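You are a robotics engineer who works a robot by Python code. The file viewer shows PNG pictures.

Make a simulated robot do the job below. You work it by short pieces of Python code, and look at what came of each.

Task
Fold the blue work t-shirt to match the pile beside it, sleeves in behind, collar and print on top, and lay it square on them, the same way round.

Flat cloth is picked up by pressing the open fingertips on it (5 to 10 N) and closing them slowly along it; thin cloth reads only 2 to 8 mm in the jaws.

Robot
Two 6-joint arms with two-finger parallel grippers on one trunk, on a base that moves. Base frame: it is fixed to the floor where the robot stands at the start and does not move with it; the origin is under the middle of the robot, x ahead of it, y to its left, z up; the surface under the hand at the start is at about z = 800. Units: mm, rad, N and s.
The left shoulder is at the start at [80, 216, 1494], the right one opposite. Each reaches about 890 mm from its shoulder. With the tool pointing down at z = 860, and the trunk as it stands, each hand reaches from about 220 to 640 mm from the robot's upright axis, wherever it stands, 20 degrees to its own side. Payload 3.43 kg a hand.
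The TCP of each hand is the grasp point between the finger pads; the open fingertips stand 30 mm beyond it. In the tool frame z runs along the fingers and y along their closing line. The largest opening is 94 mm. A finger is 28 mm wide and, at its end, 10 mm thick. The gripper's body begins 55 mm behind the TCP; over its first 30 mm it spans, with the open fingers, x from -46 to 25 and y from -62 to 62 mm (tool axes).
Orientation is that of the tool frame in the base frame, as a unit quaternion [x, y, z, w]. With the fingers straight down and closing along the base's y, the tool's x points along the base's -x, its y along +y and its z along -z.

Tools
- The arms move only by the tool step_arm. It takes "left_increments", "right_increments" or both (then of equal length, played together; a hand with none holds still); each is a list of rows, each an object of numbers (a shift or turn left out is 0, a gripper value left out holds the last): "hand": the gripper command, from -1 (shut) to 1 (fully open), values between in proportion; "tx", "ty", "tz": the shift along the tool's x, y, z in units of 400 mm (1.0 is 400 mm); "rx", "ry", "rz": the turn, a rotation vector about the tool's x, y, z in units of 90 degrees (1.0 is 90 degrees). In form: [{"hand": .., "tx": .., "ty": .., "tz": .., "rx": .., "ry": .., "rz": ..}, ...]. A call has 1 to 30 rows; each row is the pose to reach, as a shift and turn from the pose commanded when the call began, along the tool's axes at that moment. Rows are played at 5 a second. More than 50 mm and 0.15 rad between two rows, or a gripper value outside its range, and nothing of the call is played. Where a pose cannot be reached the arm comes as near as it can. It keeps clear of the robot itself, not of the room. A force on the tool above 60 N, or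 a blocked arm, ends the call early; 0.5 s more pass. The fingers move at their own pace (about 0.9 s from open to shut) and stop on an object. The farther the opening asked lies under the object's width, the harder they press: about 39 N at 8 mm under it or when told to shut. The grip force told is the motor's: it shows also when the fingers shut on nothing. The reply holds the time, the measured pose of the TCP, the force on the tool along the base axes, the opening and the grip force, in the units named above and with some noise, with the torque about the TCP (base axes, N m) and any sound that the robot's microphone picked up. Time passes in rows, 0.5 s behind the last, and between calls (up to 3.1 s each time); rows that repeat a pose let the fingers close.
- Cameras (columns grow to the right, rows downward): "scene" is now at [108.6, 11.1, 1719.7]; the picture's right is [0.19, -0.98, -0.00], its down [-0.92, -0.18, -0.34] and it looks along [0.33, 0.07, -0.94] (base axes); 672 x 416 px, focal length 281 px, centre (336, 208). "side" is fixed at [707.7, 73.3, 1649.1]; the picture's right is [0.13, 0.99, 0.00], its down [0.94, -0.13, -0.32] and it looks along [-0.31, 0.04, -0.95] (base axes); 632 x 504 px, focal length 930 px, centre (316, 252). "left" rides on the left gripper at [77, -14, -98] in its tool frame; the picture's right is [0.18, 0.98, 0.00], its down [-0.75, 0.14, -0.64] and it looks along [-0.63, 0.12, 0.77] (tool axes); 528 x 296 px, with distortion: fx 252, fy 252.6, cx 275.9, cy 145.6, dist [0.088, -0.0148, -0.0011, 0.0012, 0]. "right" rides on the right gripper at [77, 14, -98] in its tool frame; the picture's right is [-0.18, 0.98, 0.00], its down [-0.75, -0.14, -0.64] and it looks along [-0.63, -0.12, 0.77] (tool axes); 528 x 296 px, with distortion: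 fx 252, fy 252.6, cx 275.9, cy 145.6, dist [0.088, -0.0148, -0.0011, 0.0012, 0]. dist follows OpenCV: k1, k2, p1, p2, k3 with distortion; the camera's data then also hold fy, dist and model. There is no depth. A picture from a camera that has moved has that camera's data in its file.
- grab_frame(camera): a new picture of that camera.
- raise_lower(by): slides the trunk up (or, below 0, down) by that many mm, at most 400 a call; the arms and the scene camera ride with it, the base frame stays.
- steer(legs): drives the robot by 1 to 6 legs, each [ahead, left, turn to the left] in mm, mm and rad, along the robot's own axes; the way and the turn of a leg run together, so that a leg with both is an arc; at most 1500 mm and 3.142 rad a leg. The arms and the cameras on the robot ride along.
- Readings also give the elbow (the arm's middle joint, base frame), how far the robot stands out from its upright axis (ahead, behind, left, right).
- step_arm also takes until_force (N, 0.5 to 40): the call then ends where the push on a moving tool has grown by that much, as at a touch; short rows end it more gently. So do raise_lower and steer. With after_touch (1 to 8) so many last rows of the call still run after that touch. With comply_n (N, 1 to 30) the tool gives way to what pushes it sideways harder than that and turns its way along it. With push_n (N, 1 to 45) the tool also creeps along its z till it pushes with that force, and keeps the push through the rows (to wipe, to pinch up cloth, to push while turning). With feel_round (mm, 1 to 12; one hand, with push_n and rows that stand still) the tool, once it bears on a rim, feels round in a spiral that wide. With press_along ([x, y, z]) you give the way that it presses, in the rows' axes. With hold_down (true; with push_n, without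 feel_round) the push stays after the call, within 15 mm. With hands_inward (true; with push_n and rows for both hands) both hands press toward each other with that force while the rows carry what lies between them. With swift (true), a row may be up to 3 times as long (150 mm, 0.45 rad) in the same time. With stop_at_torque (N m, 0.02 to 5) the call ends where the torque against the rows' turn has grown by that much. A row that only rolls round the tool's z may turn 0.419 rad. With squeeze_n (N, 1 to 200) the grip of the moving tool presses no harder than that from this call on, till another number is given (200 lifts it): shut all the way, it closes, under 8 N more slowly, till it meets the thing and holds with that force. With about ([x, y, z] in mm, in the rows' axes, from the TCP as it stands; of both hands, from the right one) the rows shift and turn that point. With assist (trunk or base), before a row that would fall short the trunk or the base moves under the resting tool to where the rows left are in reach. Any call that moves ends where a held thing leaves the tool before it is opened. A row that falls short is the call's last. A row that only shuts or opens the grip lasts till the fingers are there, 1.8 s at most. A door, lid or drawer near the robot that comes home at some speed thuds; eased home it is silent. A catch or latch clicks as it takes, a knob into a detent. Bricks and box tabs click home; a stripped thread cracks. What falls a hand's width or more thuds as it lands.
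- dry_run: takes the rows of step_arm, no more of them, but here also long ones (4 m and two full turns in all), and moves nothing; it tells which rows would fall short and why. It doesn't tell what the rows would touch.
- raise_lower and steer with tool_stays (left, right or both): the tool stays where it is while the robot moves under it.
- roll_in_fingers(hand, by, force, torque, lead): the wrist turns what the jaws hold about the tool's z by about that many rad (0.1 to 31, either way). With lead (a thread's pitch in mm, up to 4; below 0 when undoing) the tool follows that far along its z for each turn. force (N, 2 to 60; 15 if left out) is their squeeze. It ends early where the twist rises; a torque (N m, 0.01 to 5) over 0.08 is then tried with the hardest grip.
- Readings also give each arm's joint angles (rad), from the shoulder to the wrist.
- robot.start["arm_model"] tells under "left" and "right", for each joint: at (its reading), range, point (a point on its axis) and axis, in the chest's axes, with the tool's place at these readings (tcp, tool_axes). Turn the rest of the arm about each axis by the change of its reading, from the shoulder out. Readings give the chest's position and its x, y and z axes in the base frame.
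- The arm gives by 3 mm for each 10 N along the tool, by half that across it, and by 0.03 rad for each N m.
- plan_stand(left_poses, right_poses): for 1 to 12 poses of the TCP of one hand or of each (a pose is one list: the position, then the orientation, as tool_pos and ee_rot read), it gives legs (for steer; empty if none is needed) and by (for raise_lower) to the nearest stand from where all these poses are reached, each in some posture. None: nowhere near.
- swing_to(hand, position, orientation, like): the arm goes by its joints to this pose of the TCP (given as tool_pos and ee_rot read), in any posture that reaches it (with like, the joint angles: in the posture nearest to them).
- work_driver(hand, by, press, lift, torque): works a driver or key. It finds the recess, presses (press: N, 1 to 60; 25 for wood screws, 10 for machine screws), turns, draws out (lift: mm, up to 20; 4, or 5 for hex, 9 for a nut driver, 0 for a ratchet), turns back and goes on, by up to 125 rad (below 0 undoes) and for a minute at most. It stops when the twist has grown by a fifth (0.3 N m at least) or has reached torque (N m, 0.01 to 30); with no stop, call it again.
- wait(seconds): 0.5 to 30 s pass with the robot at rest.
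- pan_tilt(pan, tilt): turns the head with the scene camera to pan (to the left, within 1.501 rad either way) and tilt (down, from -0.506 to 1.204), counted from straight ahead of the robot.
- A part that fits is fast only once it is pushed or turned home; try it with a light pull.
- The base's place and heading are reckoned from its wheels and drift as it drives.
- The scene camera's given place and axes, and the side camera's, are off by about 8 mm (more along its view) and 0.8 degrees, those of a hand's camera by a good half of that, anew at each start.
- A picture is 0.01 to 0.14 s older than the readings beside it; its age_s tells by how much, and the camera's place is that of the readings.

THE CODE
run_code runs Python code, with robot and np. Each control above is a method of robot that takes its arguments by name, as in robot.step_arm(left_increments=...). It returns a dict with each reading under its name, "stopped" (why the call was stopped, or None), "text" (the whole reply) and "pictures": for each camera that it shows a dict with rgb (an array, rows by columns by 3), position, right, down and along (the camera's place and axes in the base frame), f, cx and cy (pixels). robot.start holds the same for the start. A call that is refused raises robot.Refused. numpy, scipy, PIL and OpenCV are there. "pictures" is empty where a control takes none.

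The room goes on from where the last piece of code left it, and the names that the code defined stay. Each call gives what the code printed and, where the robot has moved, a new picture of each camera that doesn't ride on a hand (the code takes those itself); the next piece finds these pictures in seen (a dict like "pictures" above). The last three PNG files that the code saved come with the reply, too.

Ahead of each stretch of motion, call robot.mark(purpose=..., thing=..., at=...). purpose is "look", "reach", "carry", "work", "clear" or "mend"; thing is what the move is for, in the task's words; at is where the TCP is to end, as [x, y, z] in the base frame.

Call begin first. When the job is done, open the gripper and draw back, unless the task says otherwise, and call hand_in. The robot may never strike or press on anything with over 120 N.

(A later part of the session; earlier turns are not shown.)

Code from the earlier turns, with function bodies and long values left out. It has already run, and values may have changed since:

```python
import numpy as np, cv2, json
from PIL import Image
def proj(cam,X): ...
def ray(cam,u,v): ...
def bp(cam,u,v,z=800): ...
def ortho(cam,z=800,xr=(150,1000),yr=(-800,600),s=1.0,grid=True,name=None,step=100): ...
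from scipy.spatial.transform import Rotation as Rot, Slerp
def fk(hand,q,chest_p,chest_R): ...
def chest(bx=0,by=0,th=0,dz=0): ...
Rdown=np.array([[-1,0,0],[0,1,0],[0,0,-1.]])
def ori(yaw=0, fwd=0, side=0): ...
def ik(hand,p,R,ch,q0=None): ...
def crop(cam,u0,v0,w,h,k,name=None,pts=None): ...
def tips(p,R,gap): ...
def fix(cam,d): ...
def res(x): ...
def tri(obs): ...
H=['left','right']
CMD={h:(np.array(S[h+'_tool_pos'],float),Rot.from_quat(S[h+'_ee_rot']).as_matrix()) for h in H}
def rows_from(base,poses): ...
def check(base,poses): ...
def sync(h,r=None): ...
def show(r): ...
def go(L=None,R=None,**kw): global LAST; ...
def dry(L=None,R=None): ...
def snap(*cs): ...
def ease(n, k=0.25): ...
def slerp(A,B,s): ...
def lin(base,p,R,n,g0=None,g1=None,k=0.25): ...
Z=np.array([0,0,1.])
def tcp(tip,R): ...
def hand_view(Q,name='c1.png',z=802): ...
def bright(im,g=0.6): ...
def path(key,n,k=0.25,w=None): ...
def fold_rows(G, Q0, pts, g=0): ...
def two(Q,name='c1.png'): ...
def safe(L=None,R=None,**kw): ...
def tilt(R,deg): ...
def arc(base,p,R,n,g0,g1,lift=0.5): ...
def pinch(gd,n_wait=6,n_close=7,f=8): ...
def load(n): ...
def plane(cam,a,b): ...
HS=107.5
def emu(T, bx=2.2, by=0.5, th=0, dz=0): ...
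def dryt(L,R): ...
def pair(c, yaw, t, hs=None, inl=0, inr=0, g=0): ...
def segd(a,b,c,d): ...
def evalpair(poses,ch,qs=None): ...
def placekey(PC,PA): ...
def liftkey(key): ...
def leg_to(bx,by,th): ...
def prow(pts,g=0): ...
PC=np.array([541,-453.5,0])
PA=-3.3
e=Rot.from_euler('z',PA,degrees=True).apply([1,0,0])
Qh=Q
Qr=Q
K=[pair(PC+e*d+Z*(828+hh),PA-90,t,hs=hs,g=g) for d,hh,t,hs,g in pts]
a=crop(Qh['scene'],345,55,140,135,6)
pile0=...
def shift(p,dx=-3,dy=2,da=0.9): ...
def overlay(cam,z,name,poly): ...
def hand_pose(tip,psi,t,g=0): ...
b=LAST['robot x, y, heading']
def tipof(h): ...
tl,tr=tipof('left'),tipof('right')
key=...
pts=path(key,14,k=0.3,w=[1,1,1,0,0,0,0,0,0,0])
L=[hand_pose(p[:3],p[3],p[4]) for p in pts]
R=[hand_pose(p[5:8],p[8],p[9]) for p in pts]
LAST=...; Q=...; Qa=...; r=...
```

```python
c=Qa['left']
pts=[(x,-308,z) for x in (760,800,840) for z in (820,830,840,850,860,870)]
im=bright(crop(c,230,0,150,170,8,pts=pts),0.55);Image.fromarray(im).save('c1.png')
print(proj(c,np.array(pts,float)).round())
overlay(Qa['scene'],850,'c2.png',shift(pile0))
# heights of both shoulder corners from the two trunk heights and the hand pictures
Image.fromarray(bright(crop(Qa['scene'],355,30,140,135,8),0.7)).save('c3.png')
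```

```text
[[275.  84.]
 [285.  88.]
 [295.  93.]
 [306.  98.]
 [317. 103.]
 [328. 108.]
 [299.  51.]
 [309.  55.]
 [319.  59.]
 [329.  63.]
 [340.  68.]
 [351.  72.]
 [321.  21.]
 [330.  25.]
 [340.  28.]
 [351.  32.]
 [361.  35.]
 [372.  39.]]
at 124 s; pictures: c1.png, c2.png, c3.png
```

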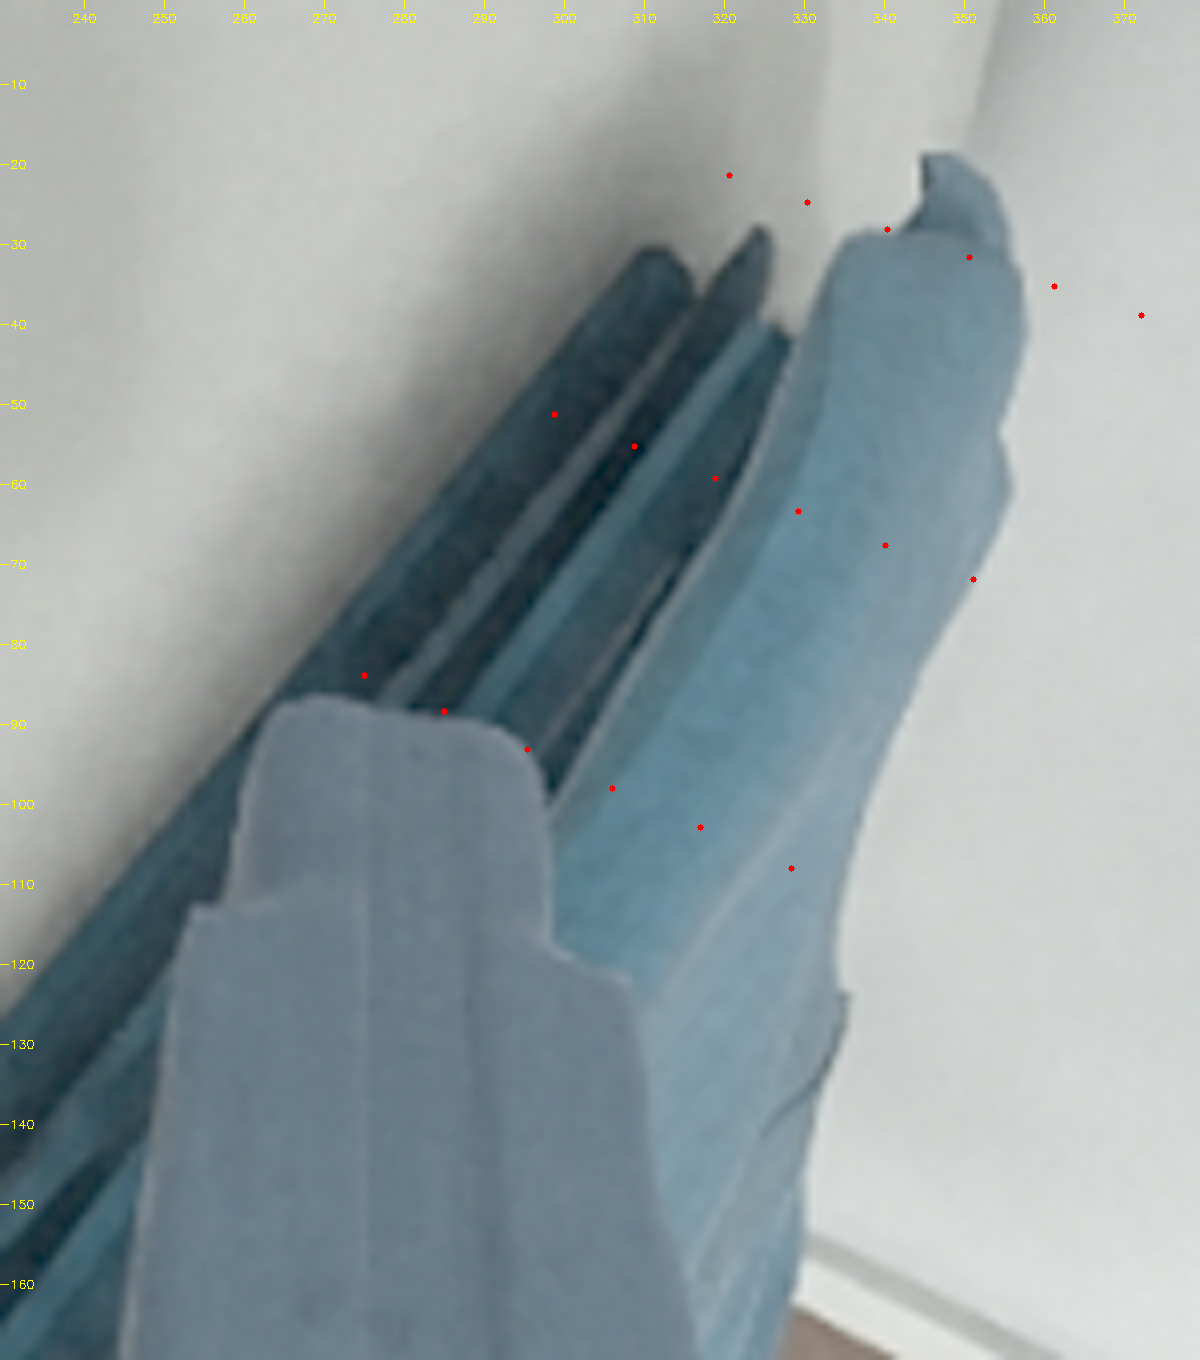

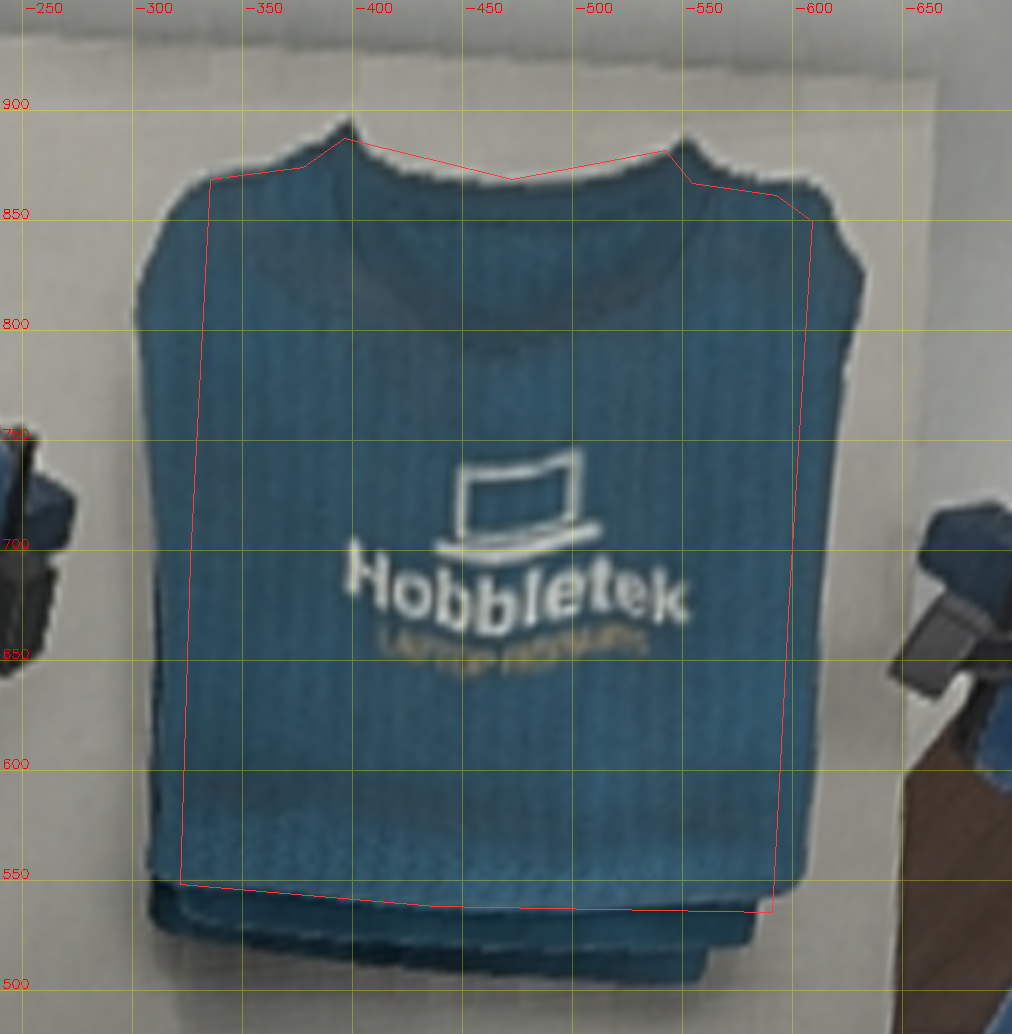

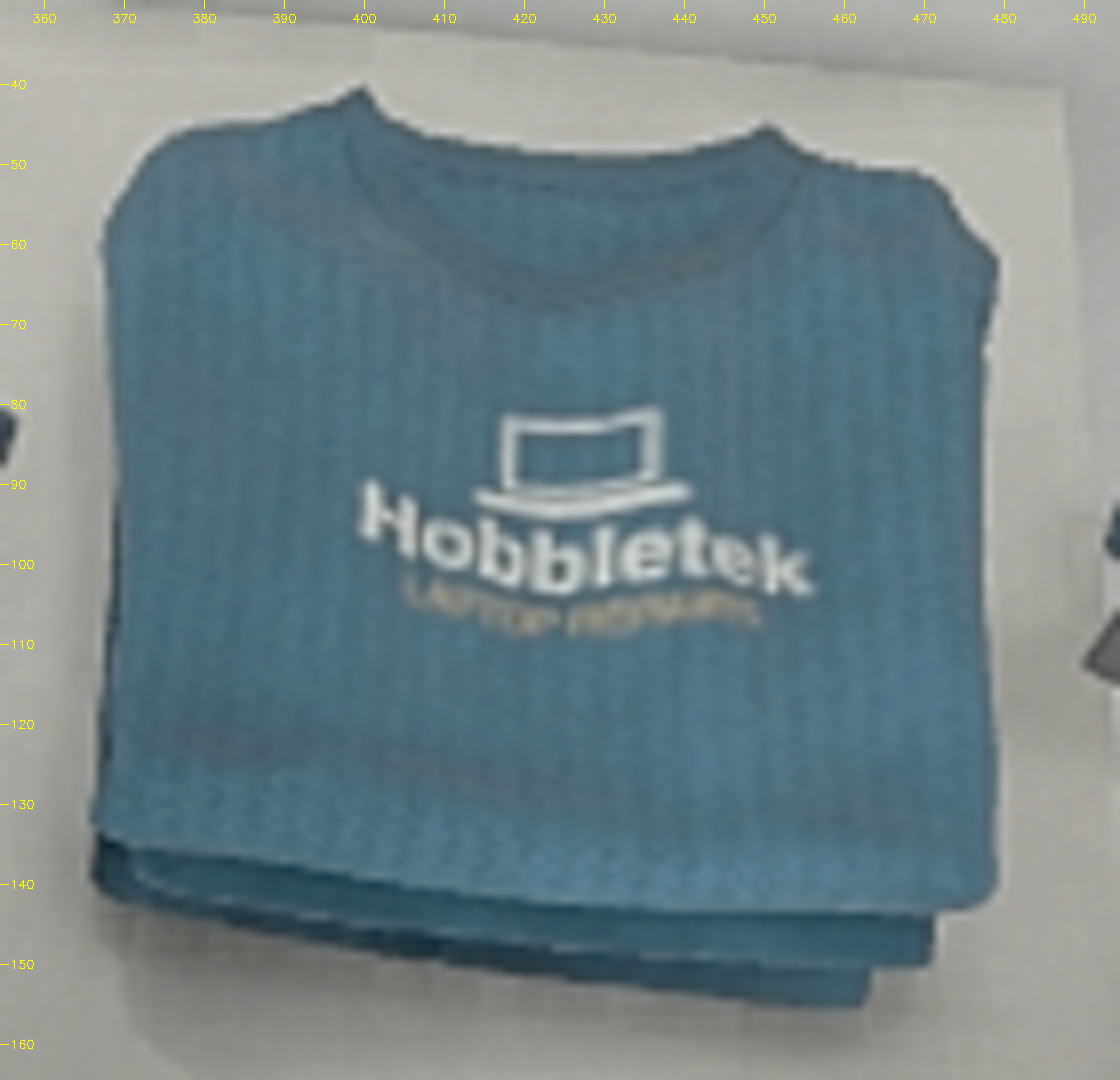

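```python
robot.mark(purpose='work',thing='blue work t-shirt, square the shoulders to the pile',at=[808,-631,864])
tl,tr=tipof('left'),tipof('right')
key=[(*tl,-26,59,*tr,14,59),(790,-263,851,-24,60,790,-670,852,14,60),(826,-276,848,-22,60,832,-660,850,14,60)]
p1=path(key,6,k=0.3,w=[1,1,1,0,0,0,0,0,0,0])
p2=np.array(key[-1])+np.outer(ease(7,0.2),[0,-37,0,0,0,0,34,0,0,0])
pts=np.vstack([p1,p2])
L=[hand_pose(p[:3],p[3],p[4]) for p in pts];R=[hand_pose(p[5:8],p[8],p[9]) for p in pts]
r=safe(L,R)
Q=snap('scene','left','right');two(Q)
overlay(Q['scene'],850,'c2.png',shift(pile0))
```

```text
[(np.float64(23.1), 0.02), (np.float64(26.7), 0.007)]
every row is in reach
stopped: None t 127.4 trunk [-595.0, 245.0] base [-1.8, -257.5, -0.108]
left [799.7, -303.6, 861.1] cmd [ 802.51 -301.9   863.  ] dang 0.01 F [-1.6, 0.5, 3.9] gap 0.0 30.2 elbow [324.9, -124.0, 984.0]
right [802.9, -632.7, 860.1] cmd [ 806.47 -630.82  865.  ] dang 0.005 F [2.3, 1.5, 1.2] gap 0.0 30.3 elbow [317.0, -565.0, 1024.0]
left joints allow a turn about the tool's z of: [1.047, -4.712]
right joints allow a turn about the tool's z of: [2.443, -3.491]
at 128 s; pictures: scene, side, c1.png, c2.png
```

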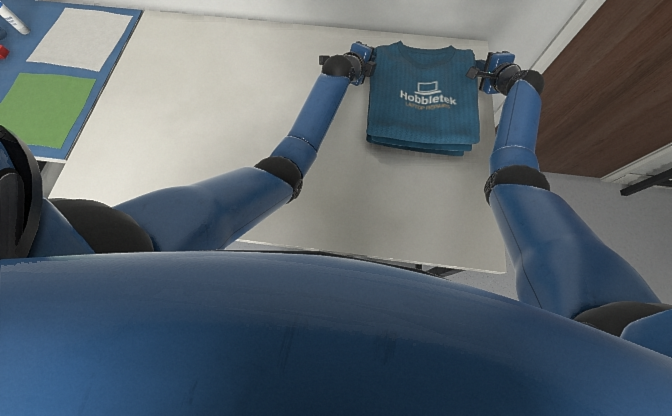

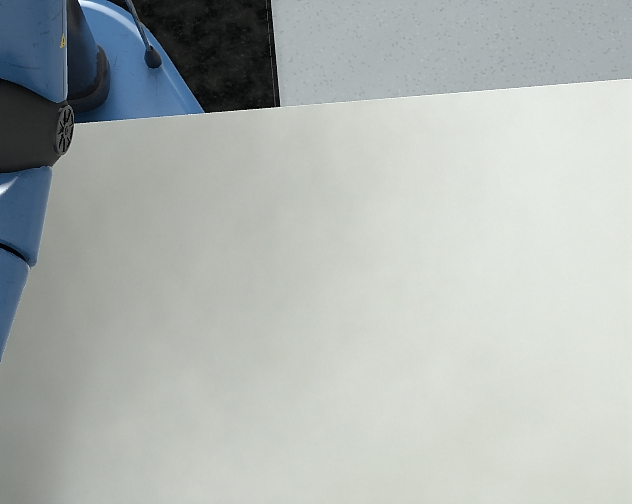

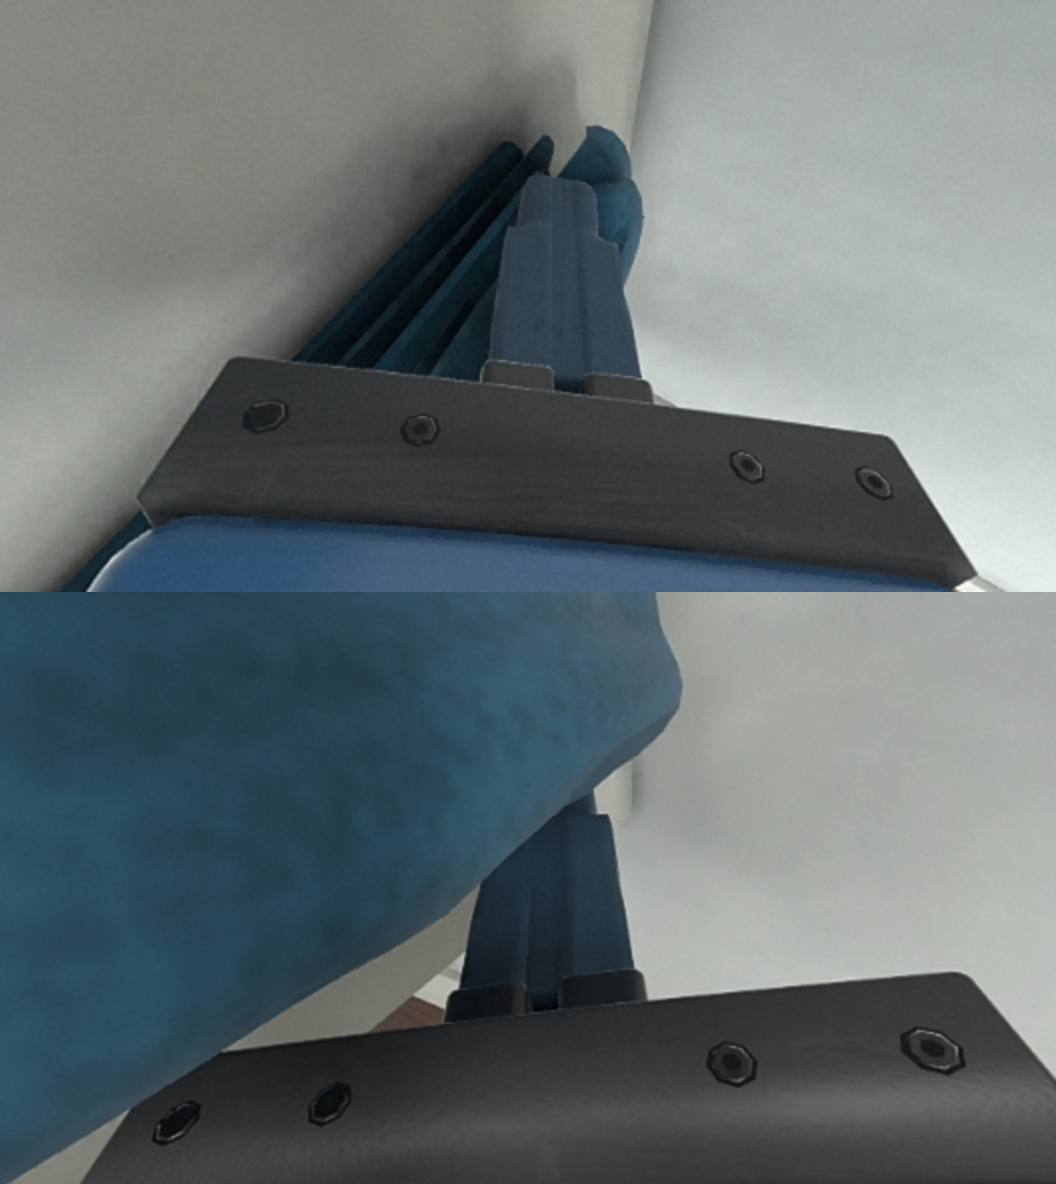

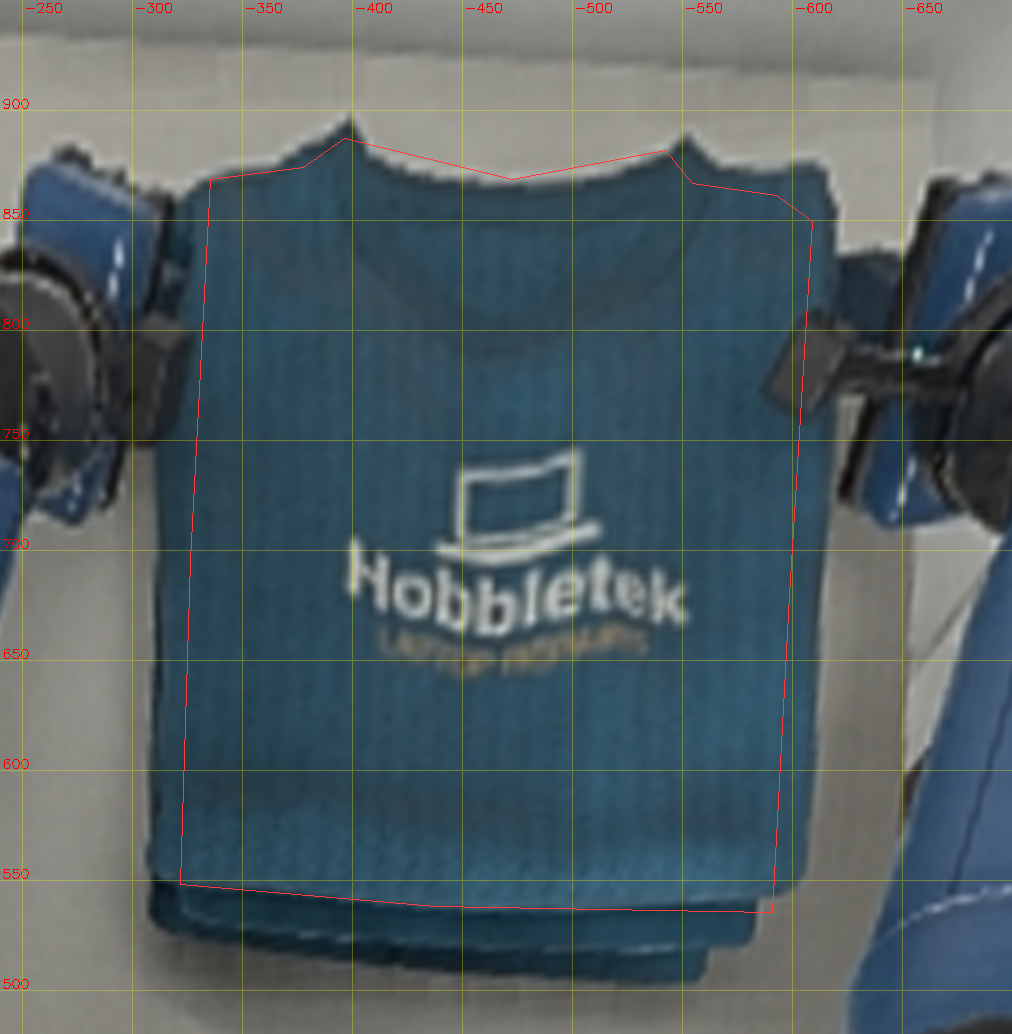

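```python
robot.mark(purpose='clear',thing='blue work t-shirt',at=[790,-685,875])
k0=pts[-1]
key=[k0,k0+[0,25,0,0,0,0,-25,0,0,0],k0+[-15,55,10,0,0,-15,-55,10,0,0]]
pp=path(key,6,k=0.3,w=[1,1,1,0,0,0,0,0,0,0])
L=[hand_pose(p[:3],p[3],p[4]) for p in pp];R=[hand_pose(p[5:8],p[8],p[9]) for p in pp]
r=safe(L,R)
Q=snap('scene','left','right');Qb=Q;two(Q)
overlay(Q['scene'],852,'c2.png',shift(pile0))
```

```text
[(np.float64(12.7), 0), (np.float64(12.7), 0)]
every row is in reach
stopped: None t 129.2 trunk [-595.0, 245.0] base [-1.8, -257.5, -0.108]
left [784.4, -247.6, 870.9] cmd [ 787.51 -246.9   873.  ] dang 0.013 F [0.3, -3.9, 4.4] gap 0.0 30.5 elbow [302.0, -97.0, 962.0]
right [787.1, -687.6, 870.1] cmd [ 791.47 -685.82  875.  ] dang 0.003 F [3.0, 1.2, 1.7] gap 0.0 30.2 elbow [311.0, -592.0, 1028.0]
left joints allow a turn about the tool's z of: [1.047, -4.887]
right joints allow a turn about the tool's z of: [2.443, -3.491]
at 129 s; pictures: scene, side, c1.png, c2.png
```

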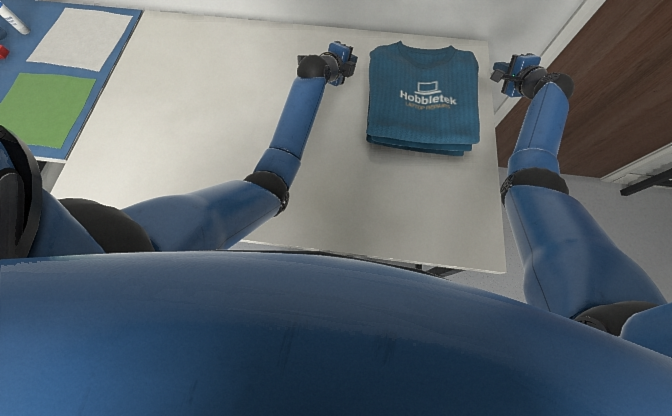

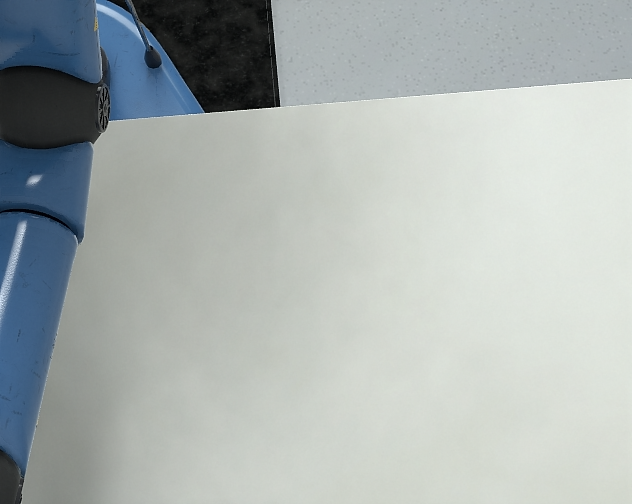

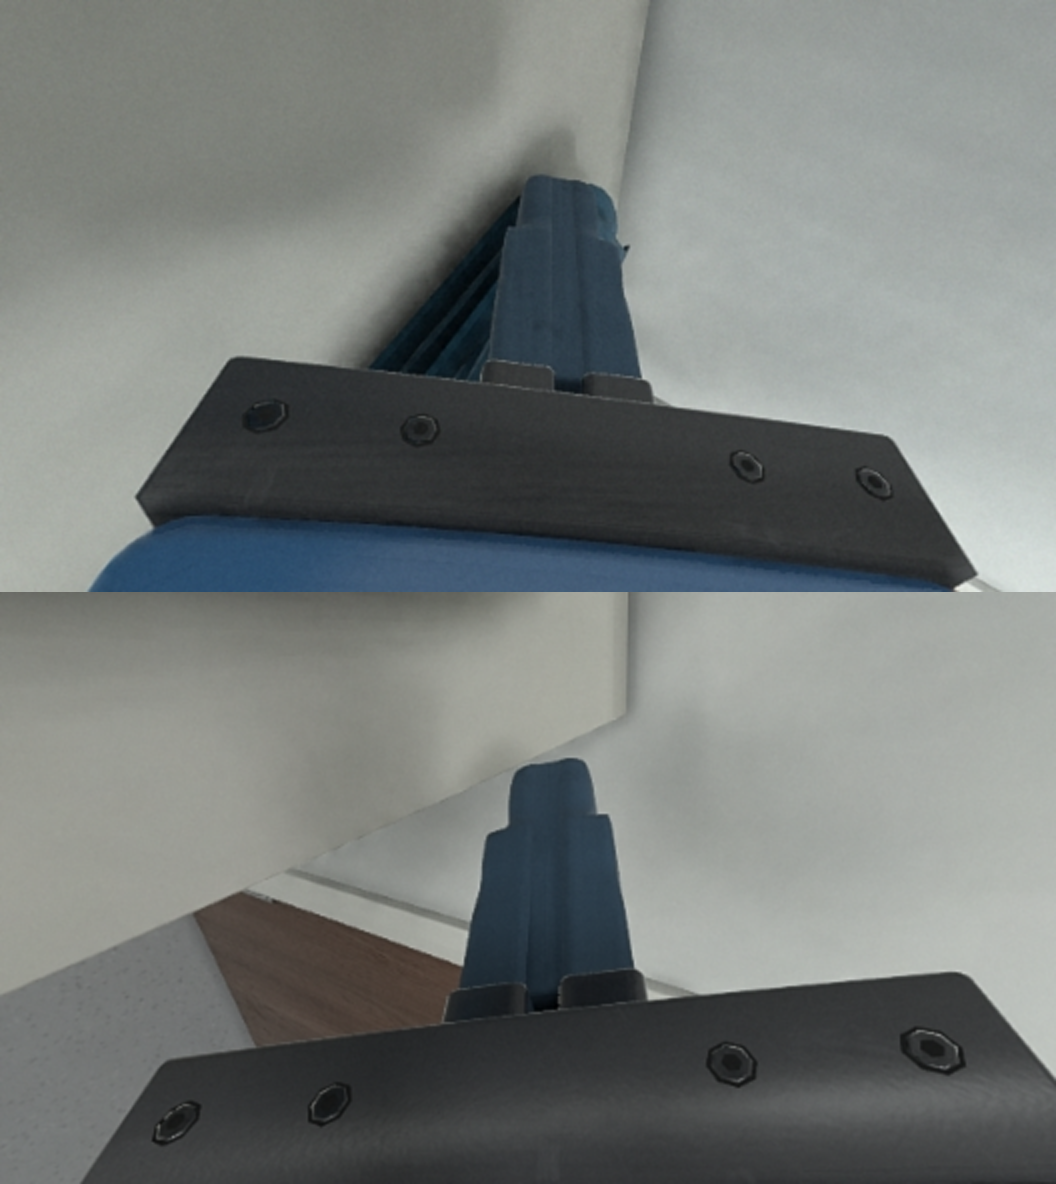

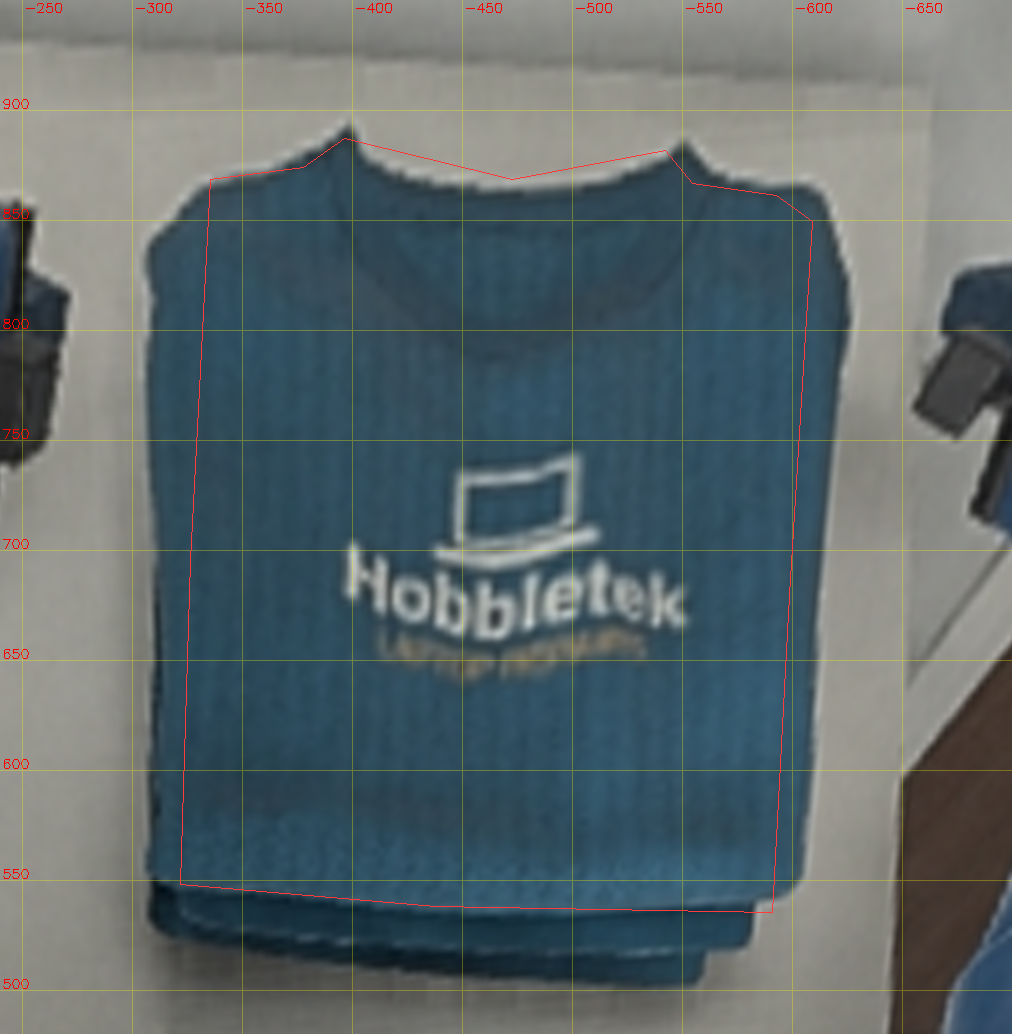

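```python
robot.mark(purpose='work',thing='blue work t-shirt, square the shoulders to the pile',at=[800,-615,870])
k0=pp[-1];print(k0)
kin=np.array([822,-333,853,-22,57,826,-610,856,12,58.])
key=[k0,[820,-290,853,-22,57,825,-645,856,12,58],kin]
p1=path(key,11,k=0.25,w=[1,1,1,0,0,0,0,0,0,0])
L=[hand_pose(p[:3],p[3],p[4]) for p in p1];R=[hand_pose(p[5:8],p[8],p[9]) for p in p1]
r=safe(L,R)
if r and not r['stopped']:
    Q=snap('scene');overlay(Q['scene'],852,'c1.png',shift(pile0))
    robot.mark(purpose='clear',thing='blue work t-shirt',at=[780,-685,885])
    key=[kin,kin+[0,40,0,0,0,0,-35,0,0,0],kin+[-30,80,12,0,0,-30,-72,12,0,0]]
    pp=path(key,8,k=0.3,w=[1,1,1,0,0,0,0,0,0,0])
    L=[hand_pose(p[:3],p[3],p[4]) for p in pp];R=[hand_pose(p[5:8],p[8],p[9]) for p in pp]
    r=safe(L,R)
    Q=snap('scene','left','right');Qc=Q
    overlay(Q['scene'],854,'c2.png',shift(pile0));two(Q,'c3.png')
```

```text
[ 811. -258.  858.  -22.   60.  817. -681.  860.   14.   60.]
[(np.float64(8.7), 0.017), (np.float64(10.0), 0.016)]
every row is in reach
stopped: None t 131.8 trunk [-595.0, 245.0] base [-1.8, -257.5, -0.108]
left [795.9, -324.0, 868.3] cmd [ 799.25 -322.25  869.34] dang 0.005 F [-2.2, 1.3, 7.7] gap 0.0 30.0 elbow [329.0, -136.0, 991.0]
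right [796.8, -615.8, 867.5] cmd [ 800.85 -613.85  871.9 ] dang 0.007 F [1.4, 1.8, 3.3] gap 0.0 30.3 elbow [306.0, -552.0, 1009.0]
left joints allow a turn about the tool's z of: [1.222, -4.712]
right joints allow a turn about the tool's z of: [2.094, -3.84]
[(np.float64(15.8), 0), (np.float64(15.2), 0)]
every row is in reach
stopped: None t 133.8 trunk [-595.0, 245.0] base [-1.8, -257.5, -0.108]
left [766.9, -243.8, 879.0] cmd [ 769.25 -242.25  881.34] dang 0.005 F [0.9, -3.4, 3.4] gap 0.0 30.4 elbow [291.0, -96.0, 955.0]
right [767.1, -687.5, 878.4] cmd [ 770.85 -685.85  883.9 ] dang 0.005 F [2.3, 2.6, 0.8] gap 0.0 30.6 elbow [290.0, -583.0, 1004.0]
left joints allow a turn about the tool's z of: [1.047, -4.887]
right joints allow a turn about the tool's z of: [2.269, -3.665]
at 134 s; pictures: scene, side, c1.png, c2.png, c3.png
```

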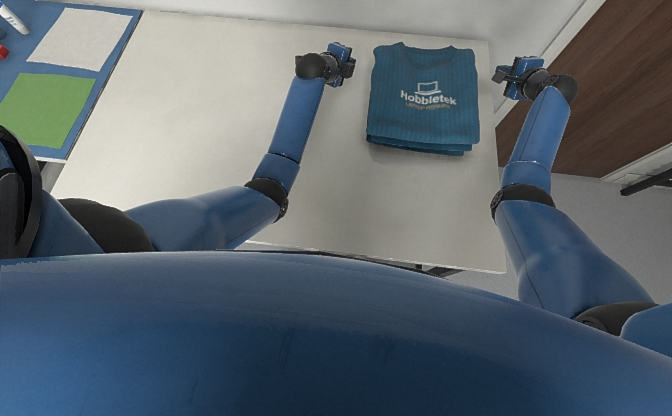

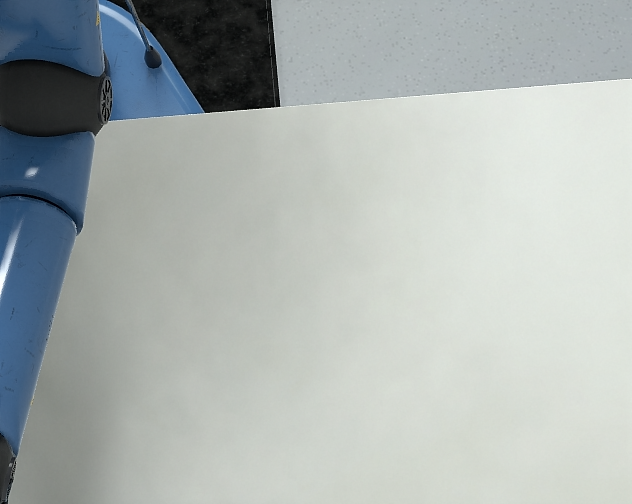

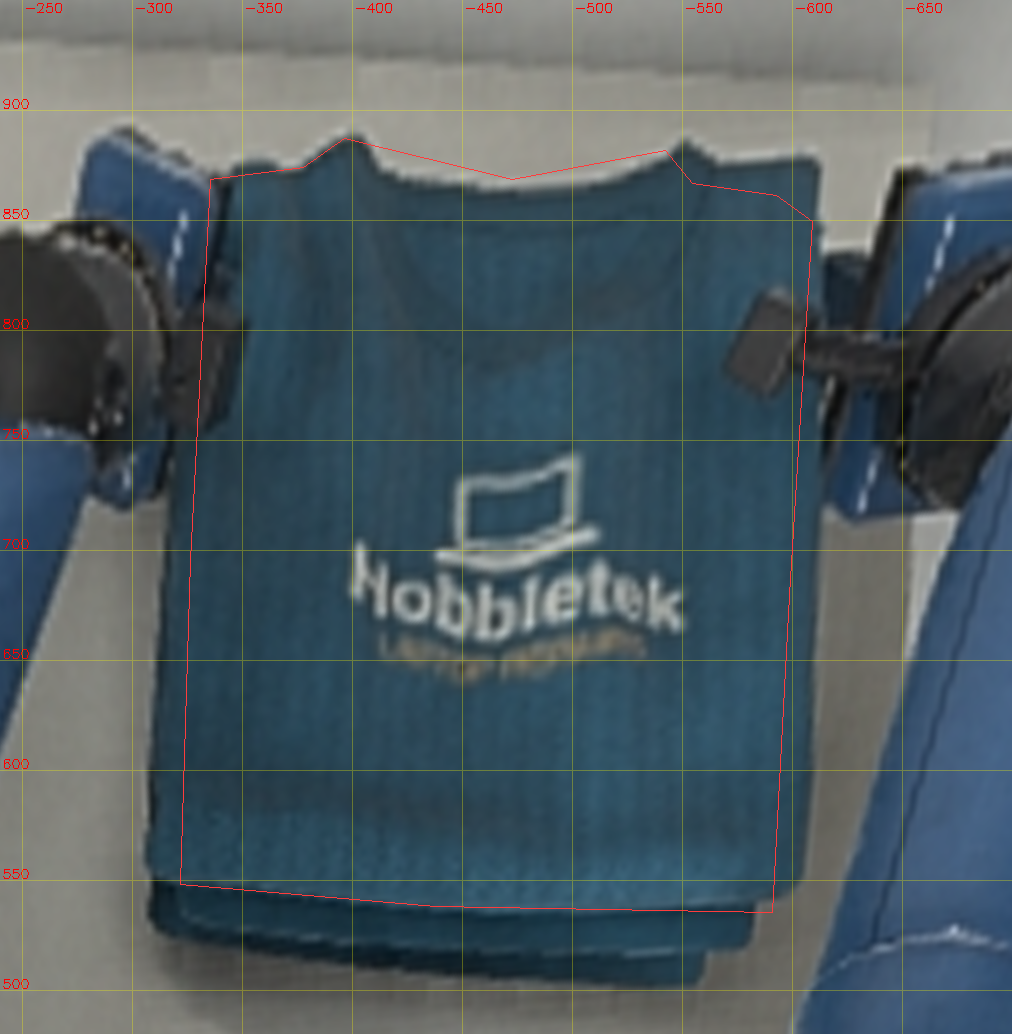

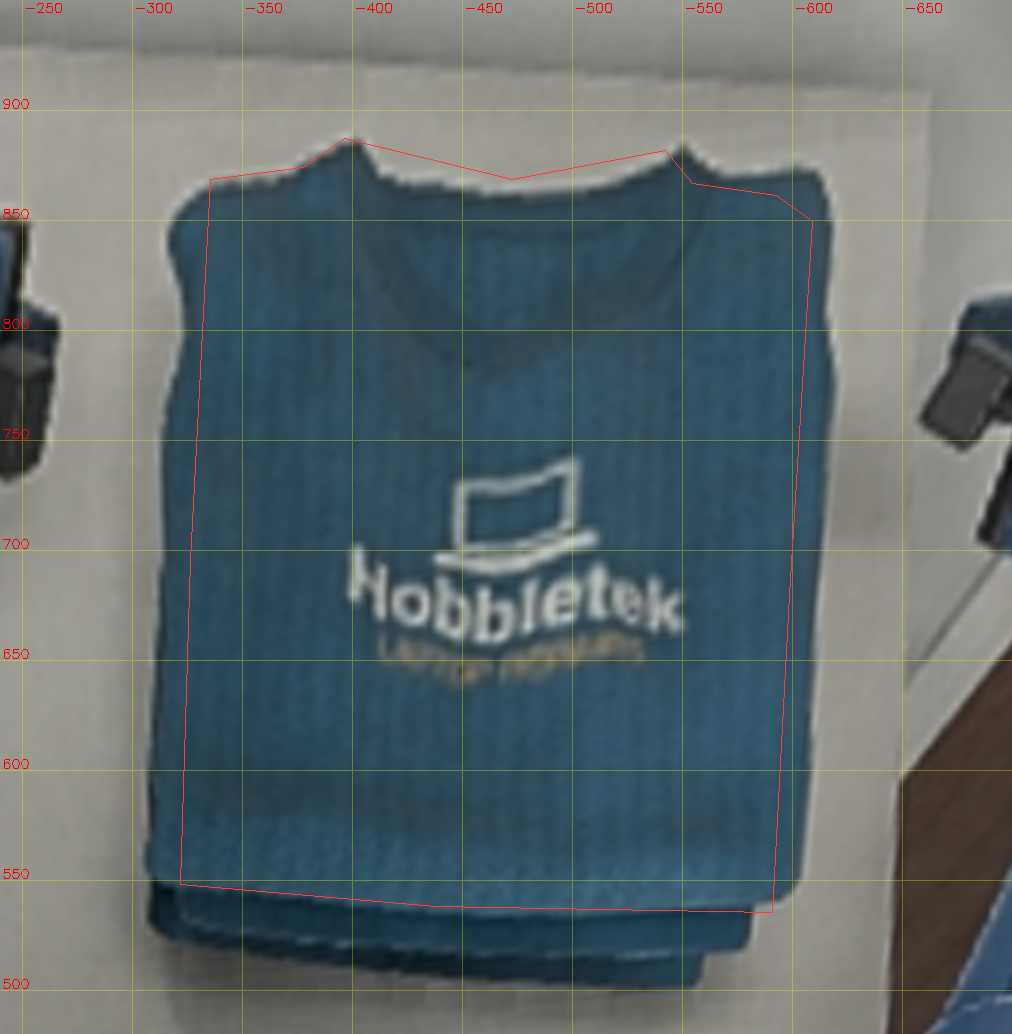

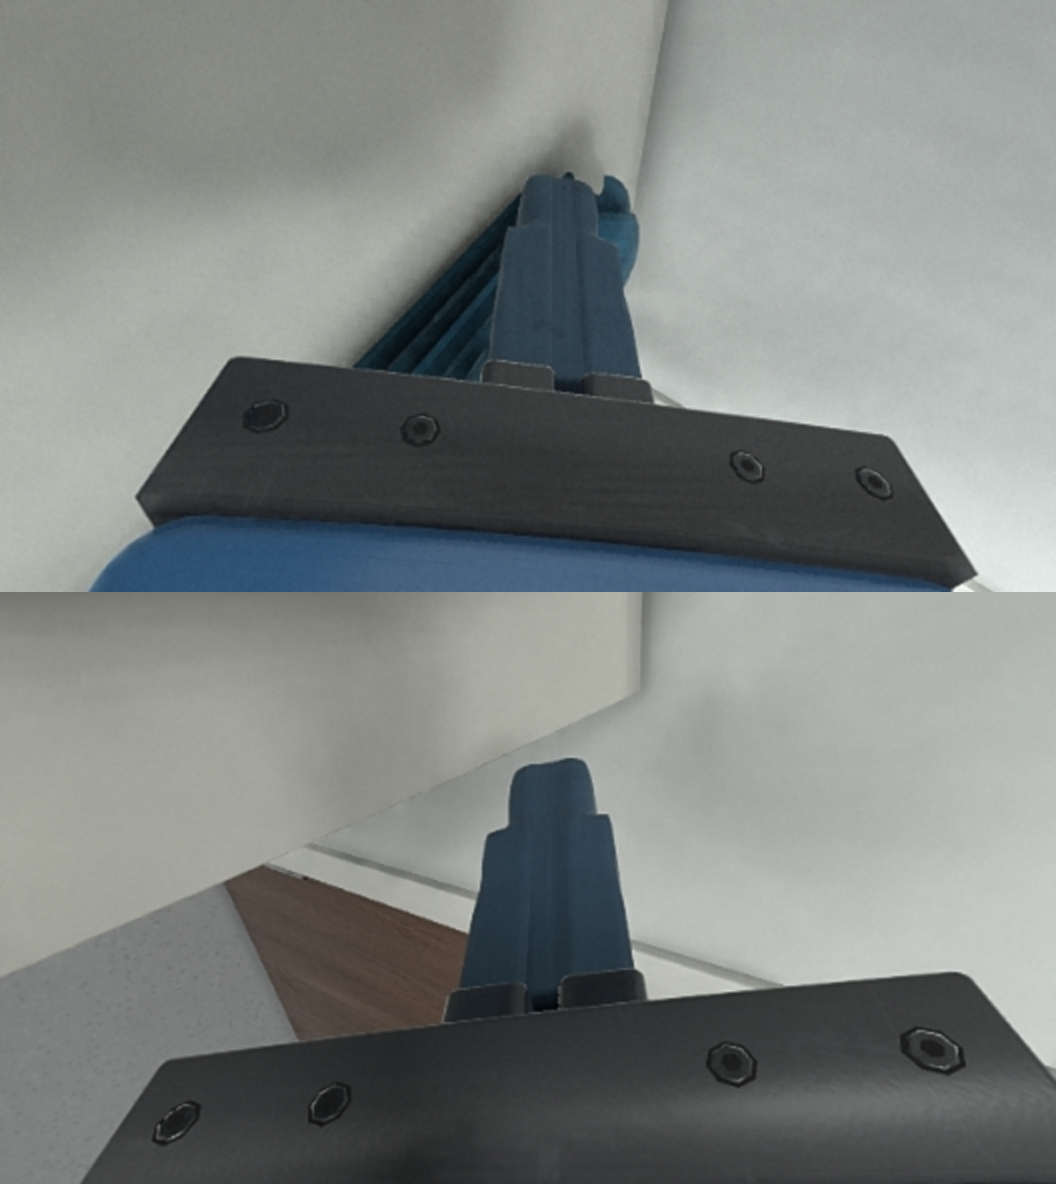

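```python
robot.mark(purpose='clear',thing='blue work t-shirt',at=[625,-700,1000])
k0=pp[-1]
key=[k0,k0+[-50,12,55,2,0,-50,-6,55,-2,0],[655,-215,985,-15,57,645,-700,985,8,57]]
p1=path(key,10,k=0.3,w=[1,1,1,0,0,0,0,0,0,0]);gs=np.clip(np.linspace(-10,130,10),0,94)
L=[hand_pose(p[:3],p[3],p[4],g) for p,g in zip(p1,gs)];R=[hand_pose(p[5:8],p[8],p[9],g) for p,g in zip(p1,gs)]
r=safe(L,R)
Q=snap('scene','left','right');Qd=Q
Image.fromarray(bright(crop(Q['scene'],355,30,140,135,8),0.7)).save('c1.png')
Image.fromarray(bright(cv2.resize(np.ascontiguousarray(Q['left']['rgb']),(1584,888),interpolation=cv2.INTER_CUBIC),0.7)).save('c2.png')
overlay(Q['scene'],854,'c3.png',shift(pile0))
```

```text
[(np.float64(24.4), 0.02), (np.float64(26.0), 0.011)]
every row is in reach
stopped: None t 136.2 trunk [-595.0, 245.0] base [-1.8, -257.5, -0.108]
left [628.4, -207.2, 999.1] cmd [ 631.11 -207.1  1001.34] dang 0.007 F [-0.1, -2.1, 3.0] gap 93.6 0.1 elbow [211.0, -82.0, 917.0]
right [616.1, -702.6, 996.5] cmd [ 619.92 -702.06 1001.34] dang 0.009 F [2.2, 1.4, -1.1] gap 93.8 0.2 elbow [202.0, -571.0, 942.0]
left joints allow a turn about the tool's z of: [1.396, -4.538]
right joints allow a turn about the tool's z of: [1.92, -4.014]
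at 136 s; pictures: scene, side, c1.png, c2.png, c3.png
```

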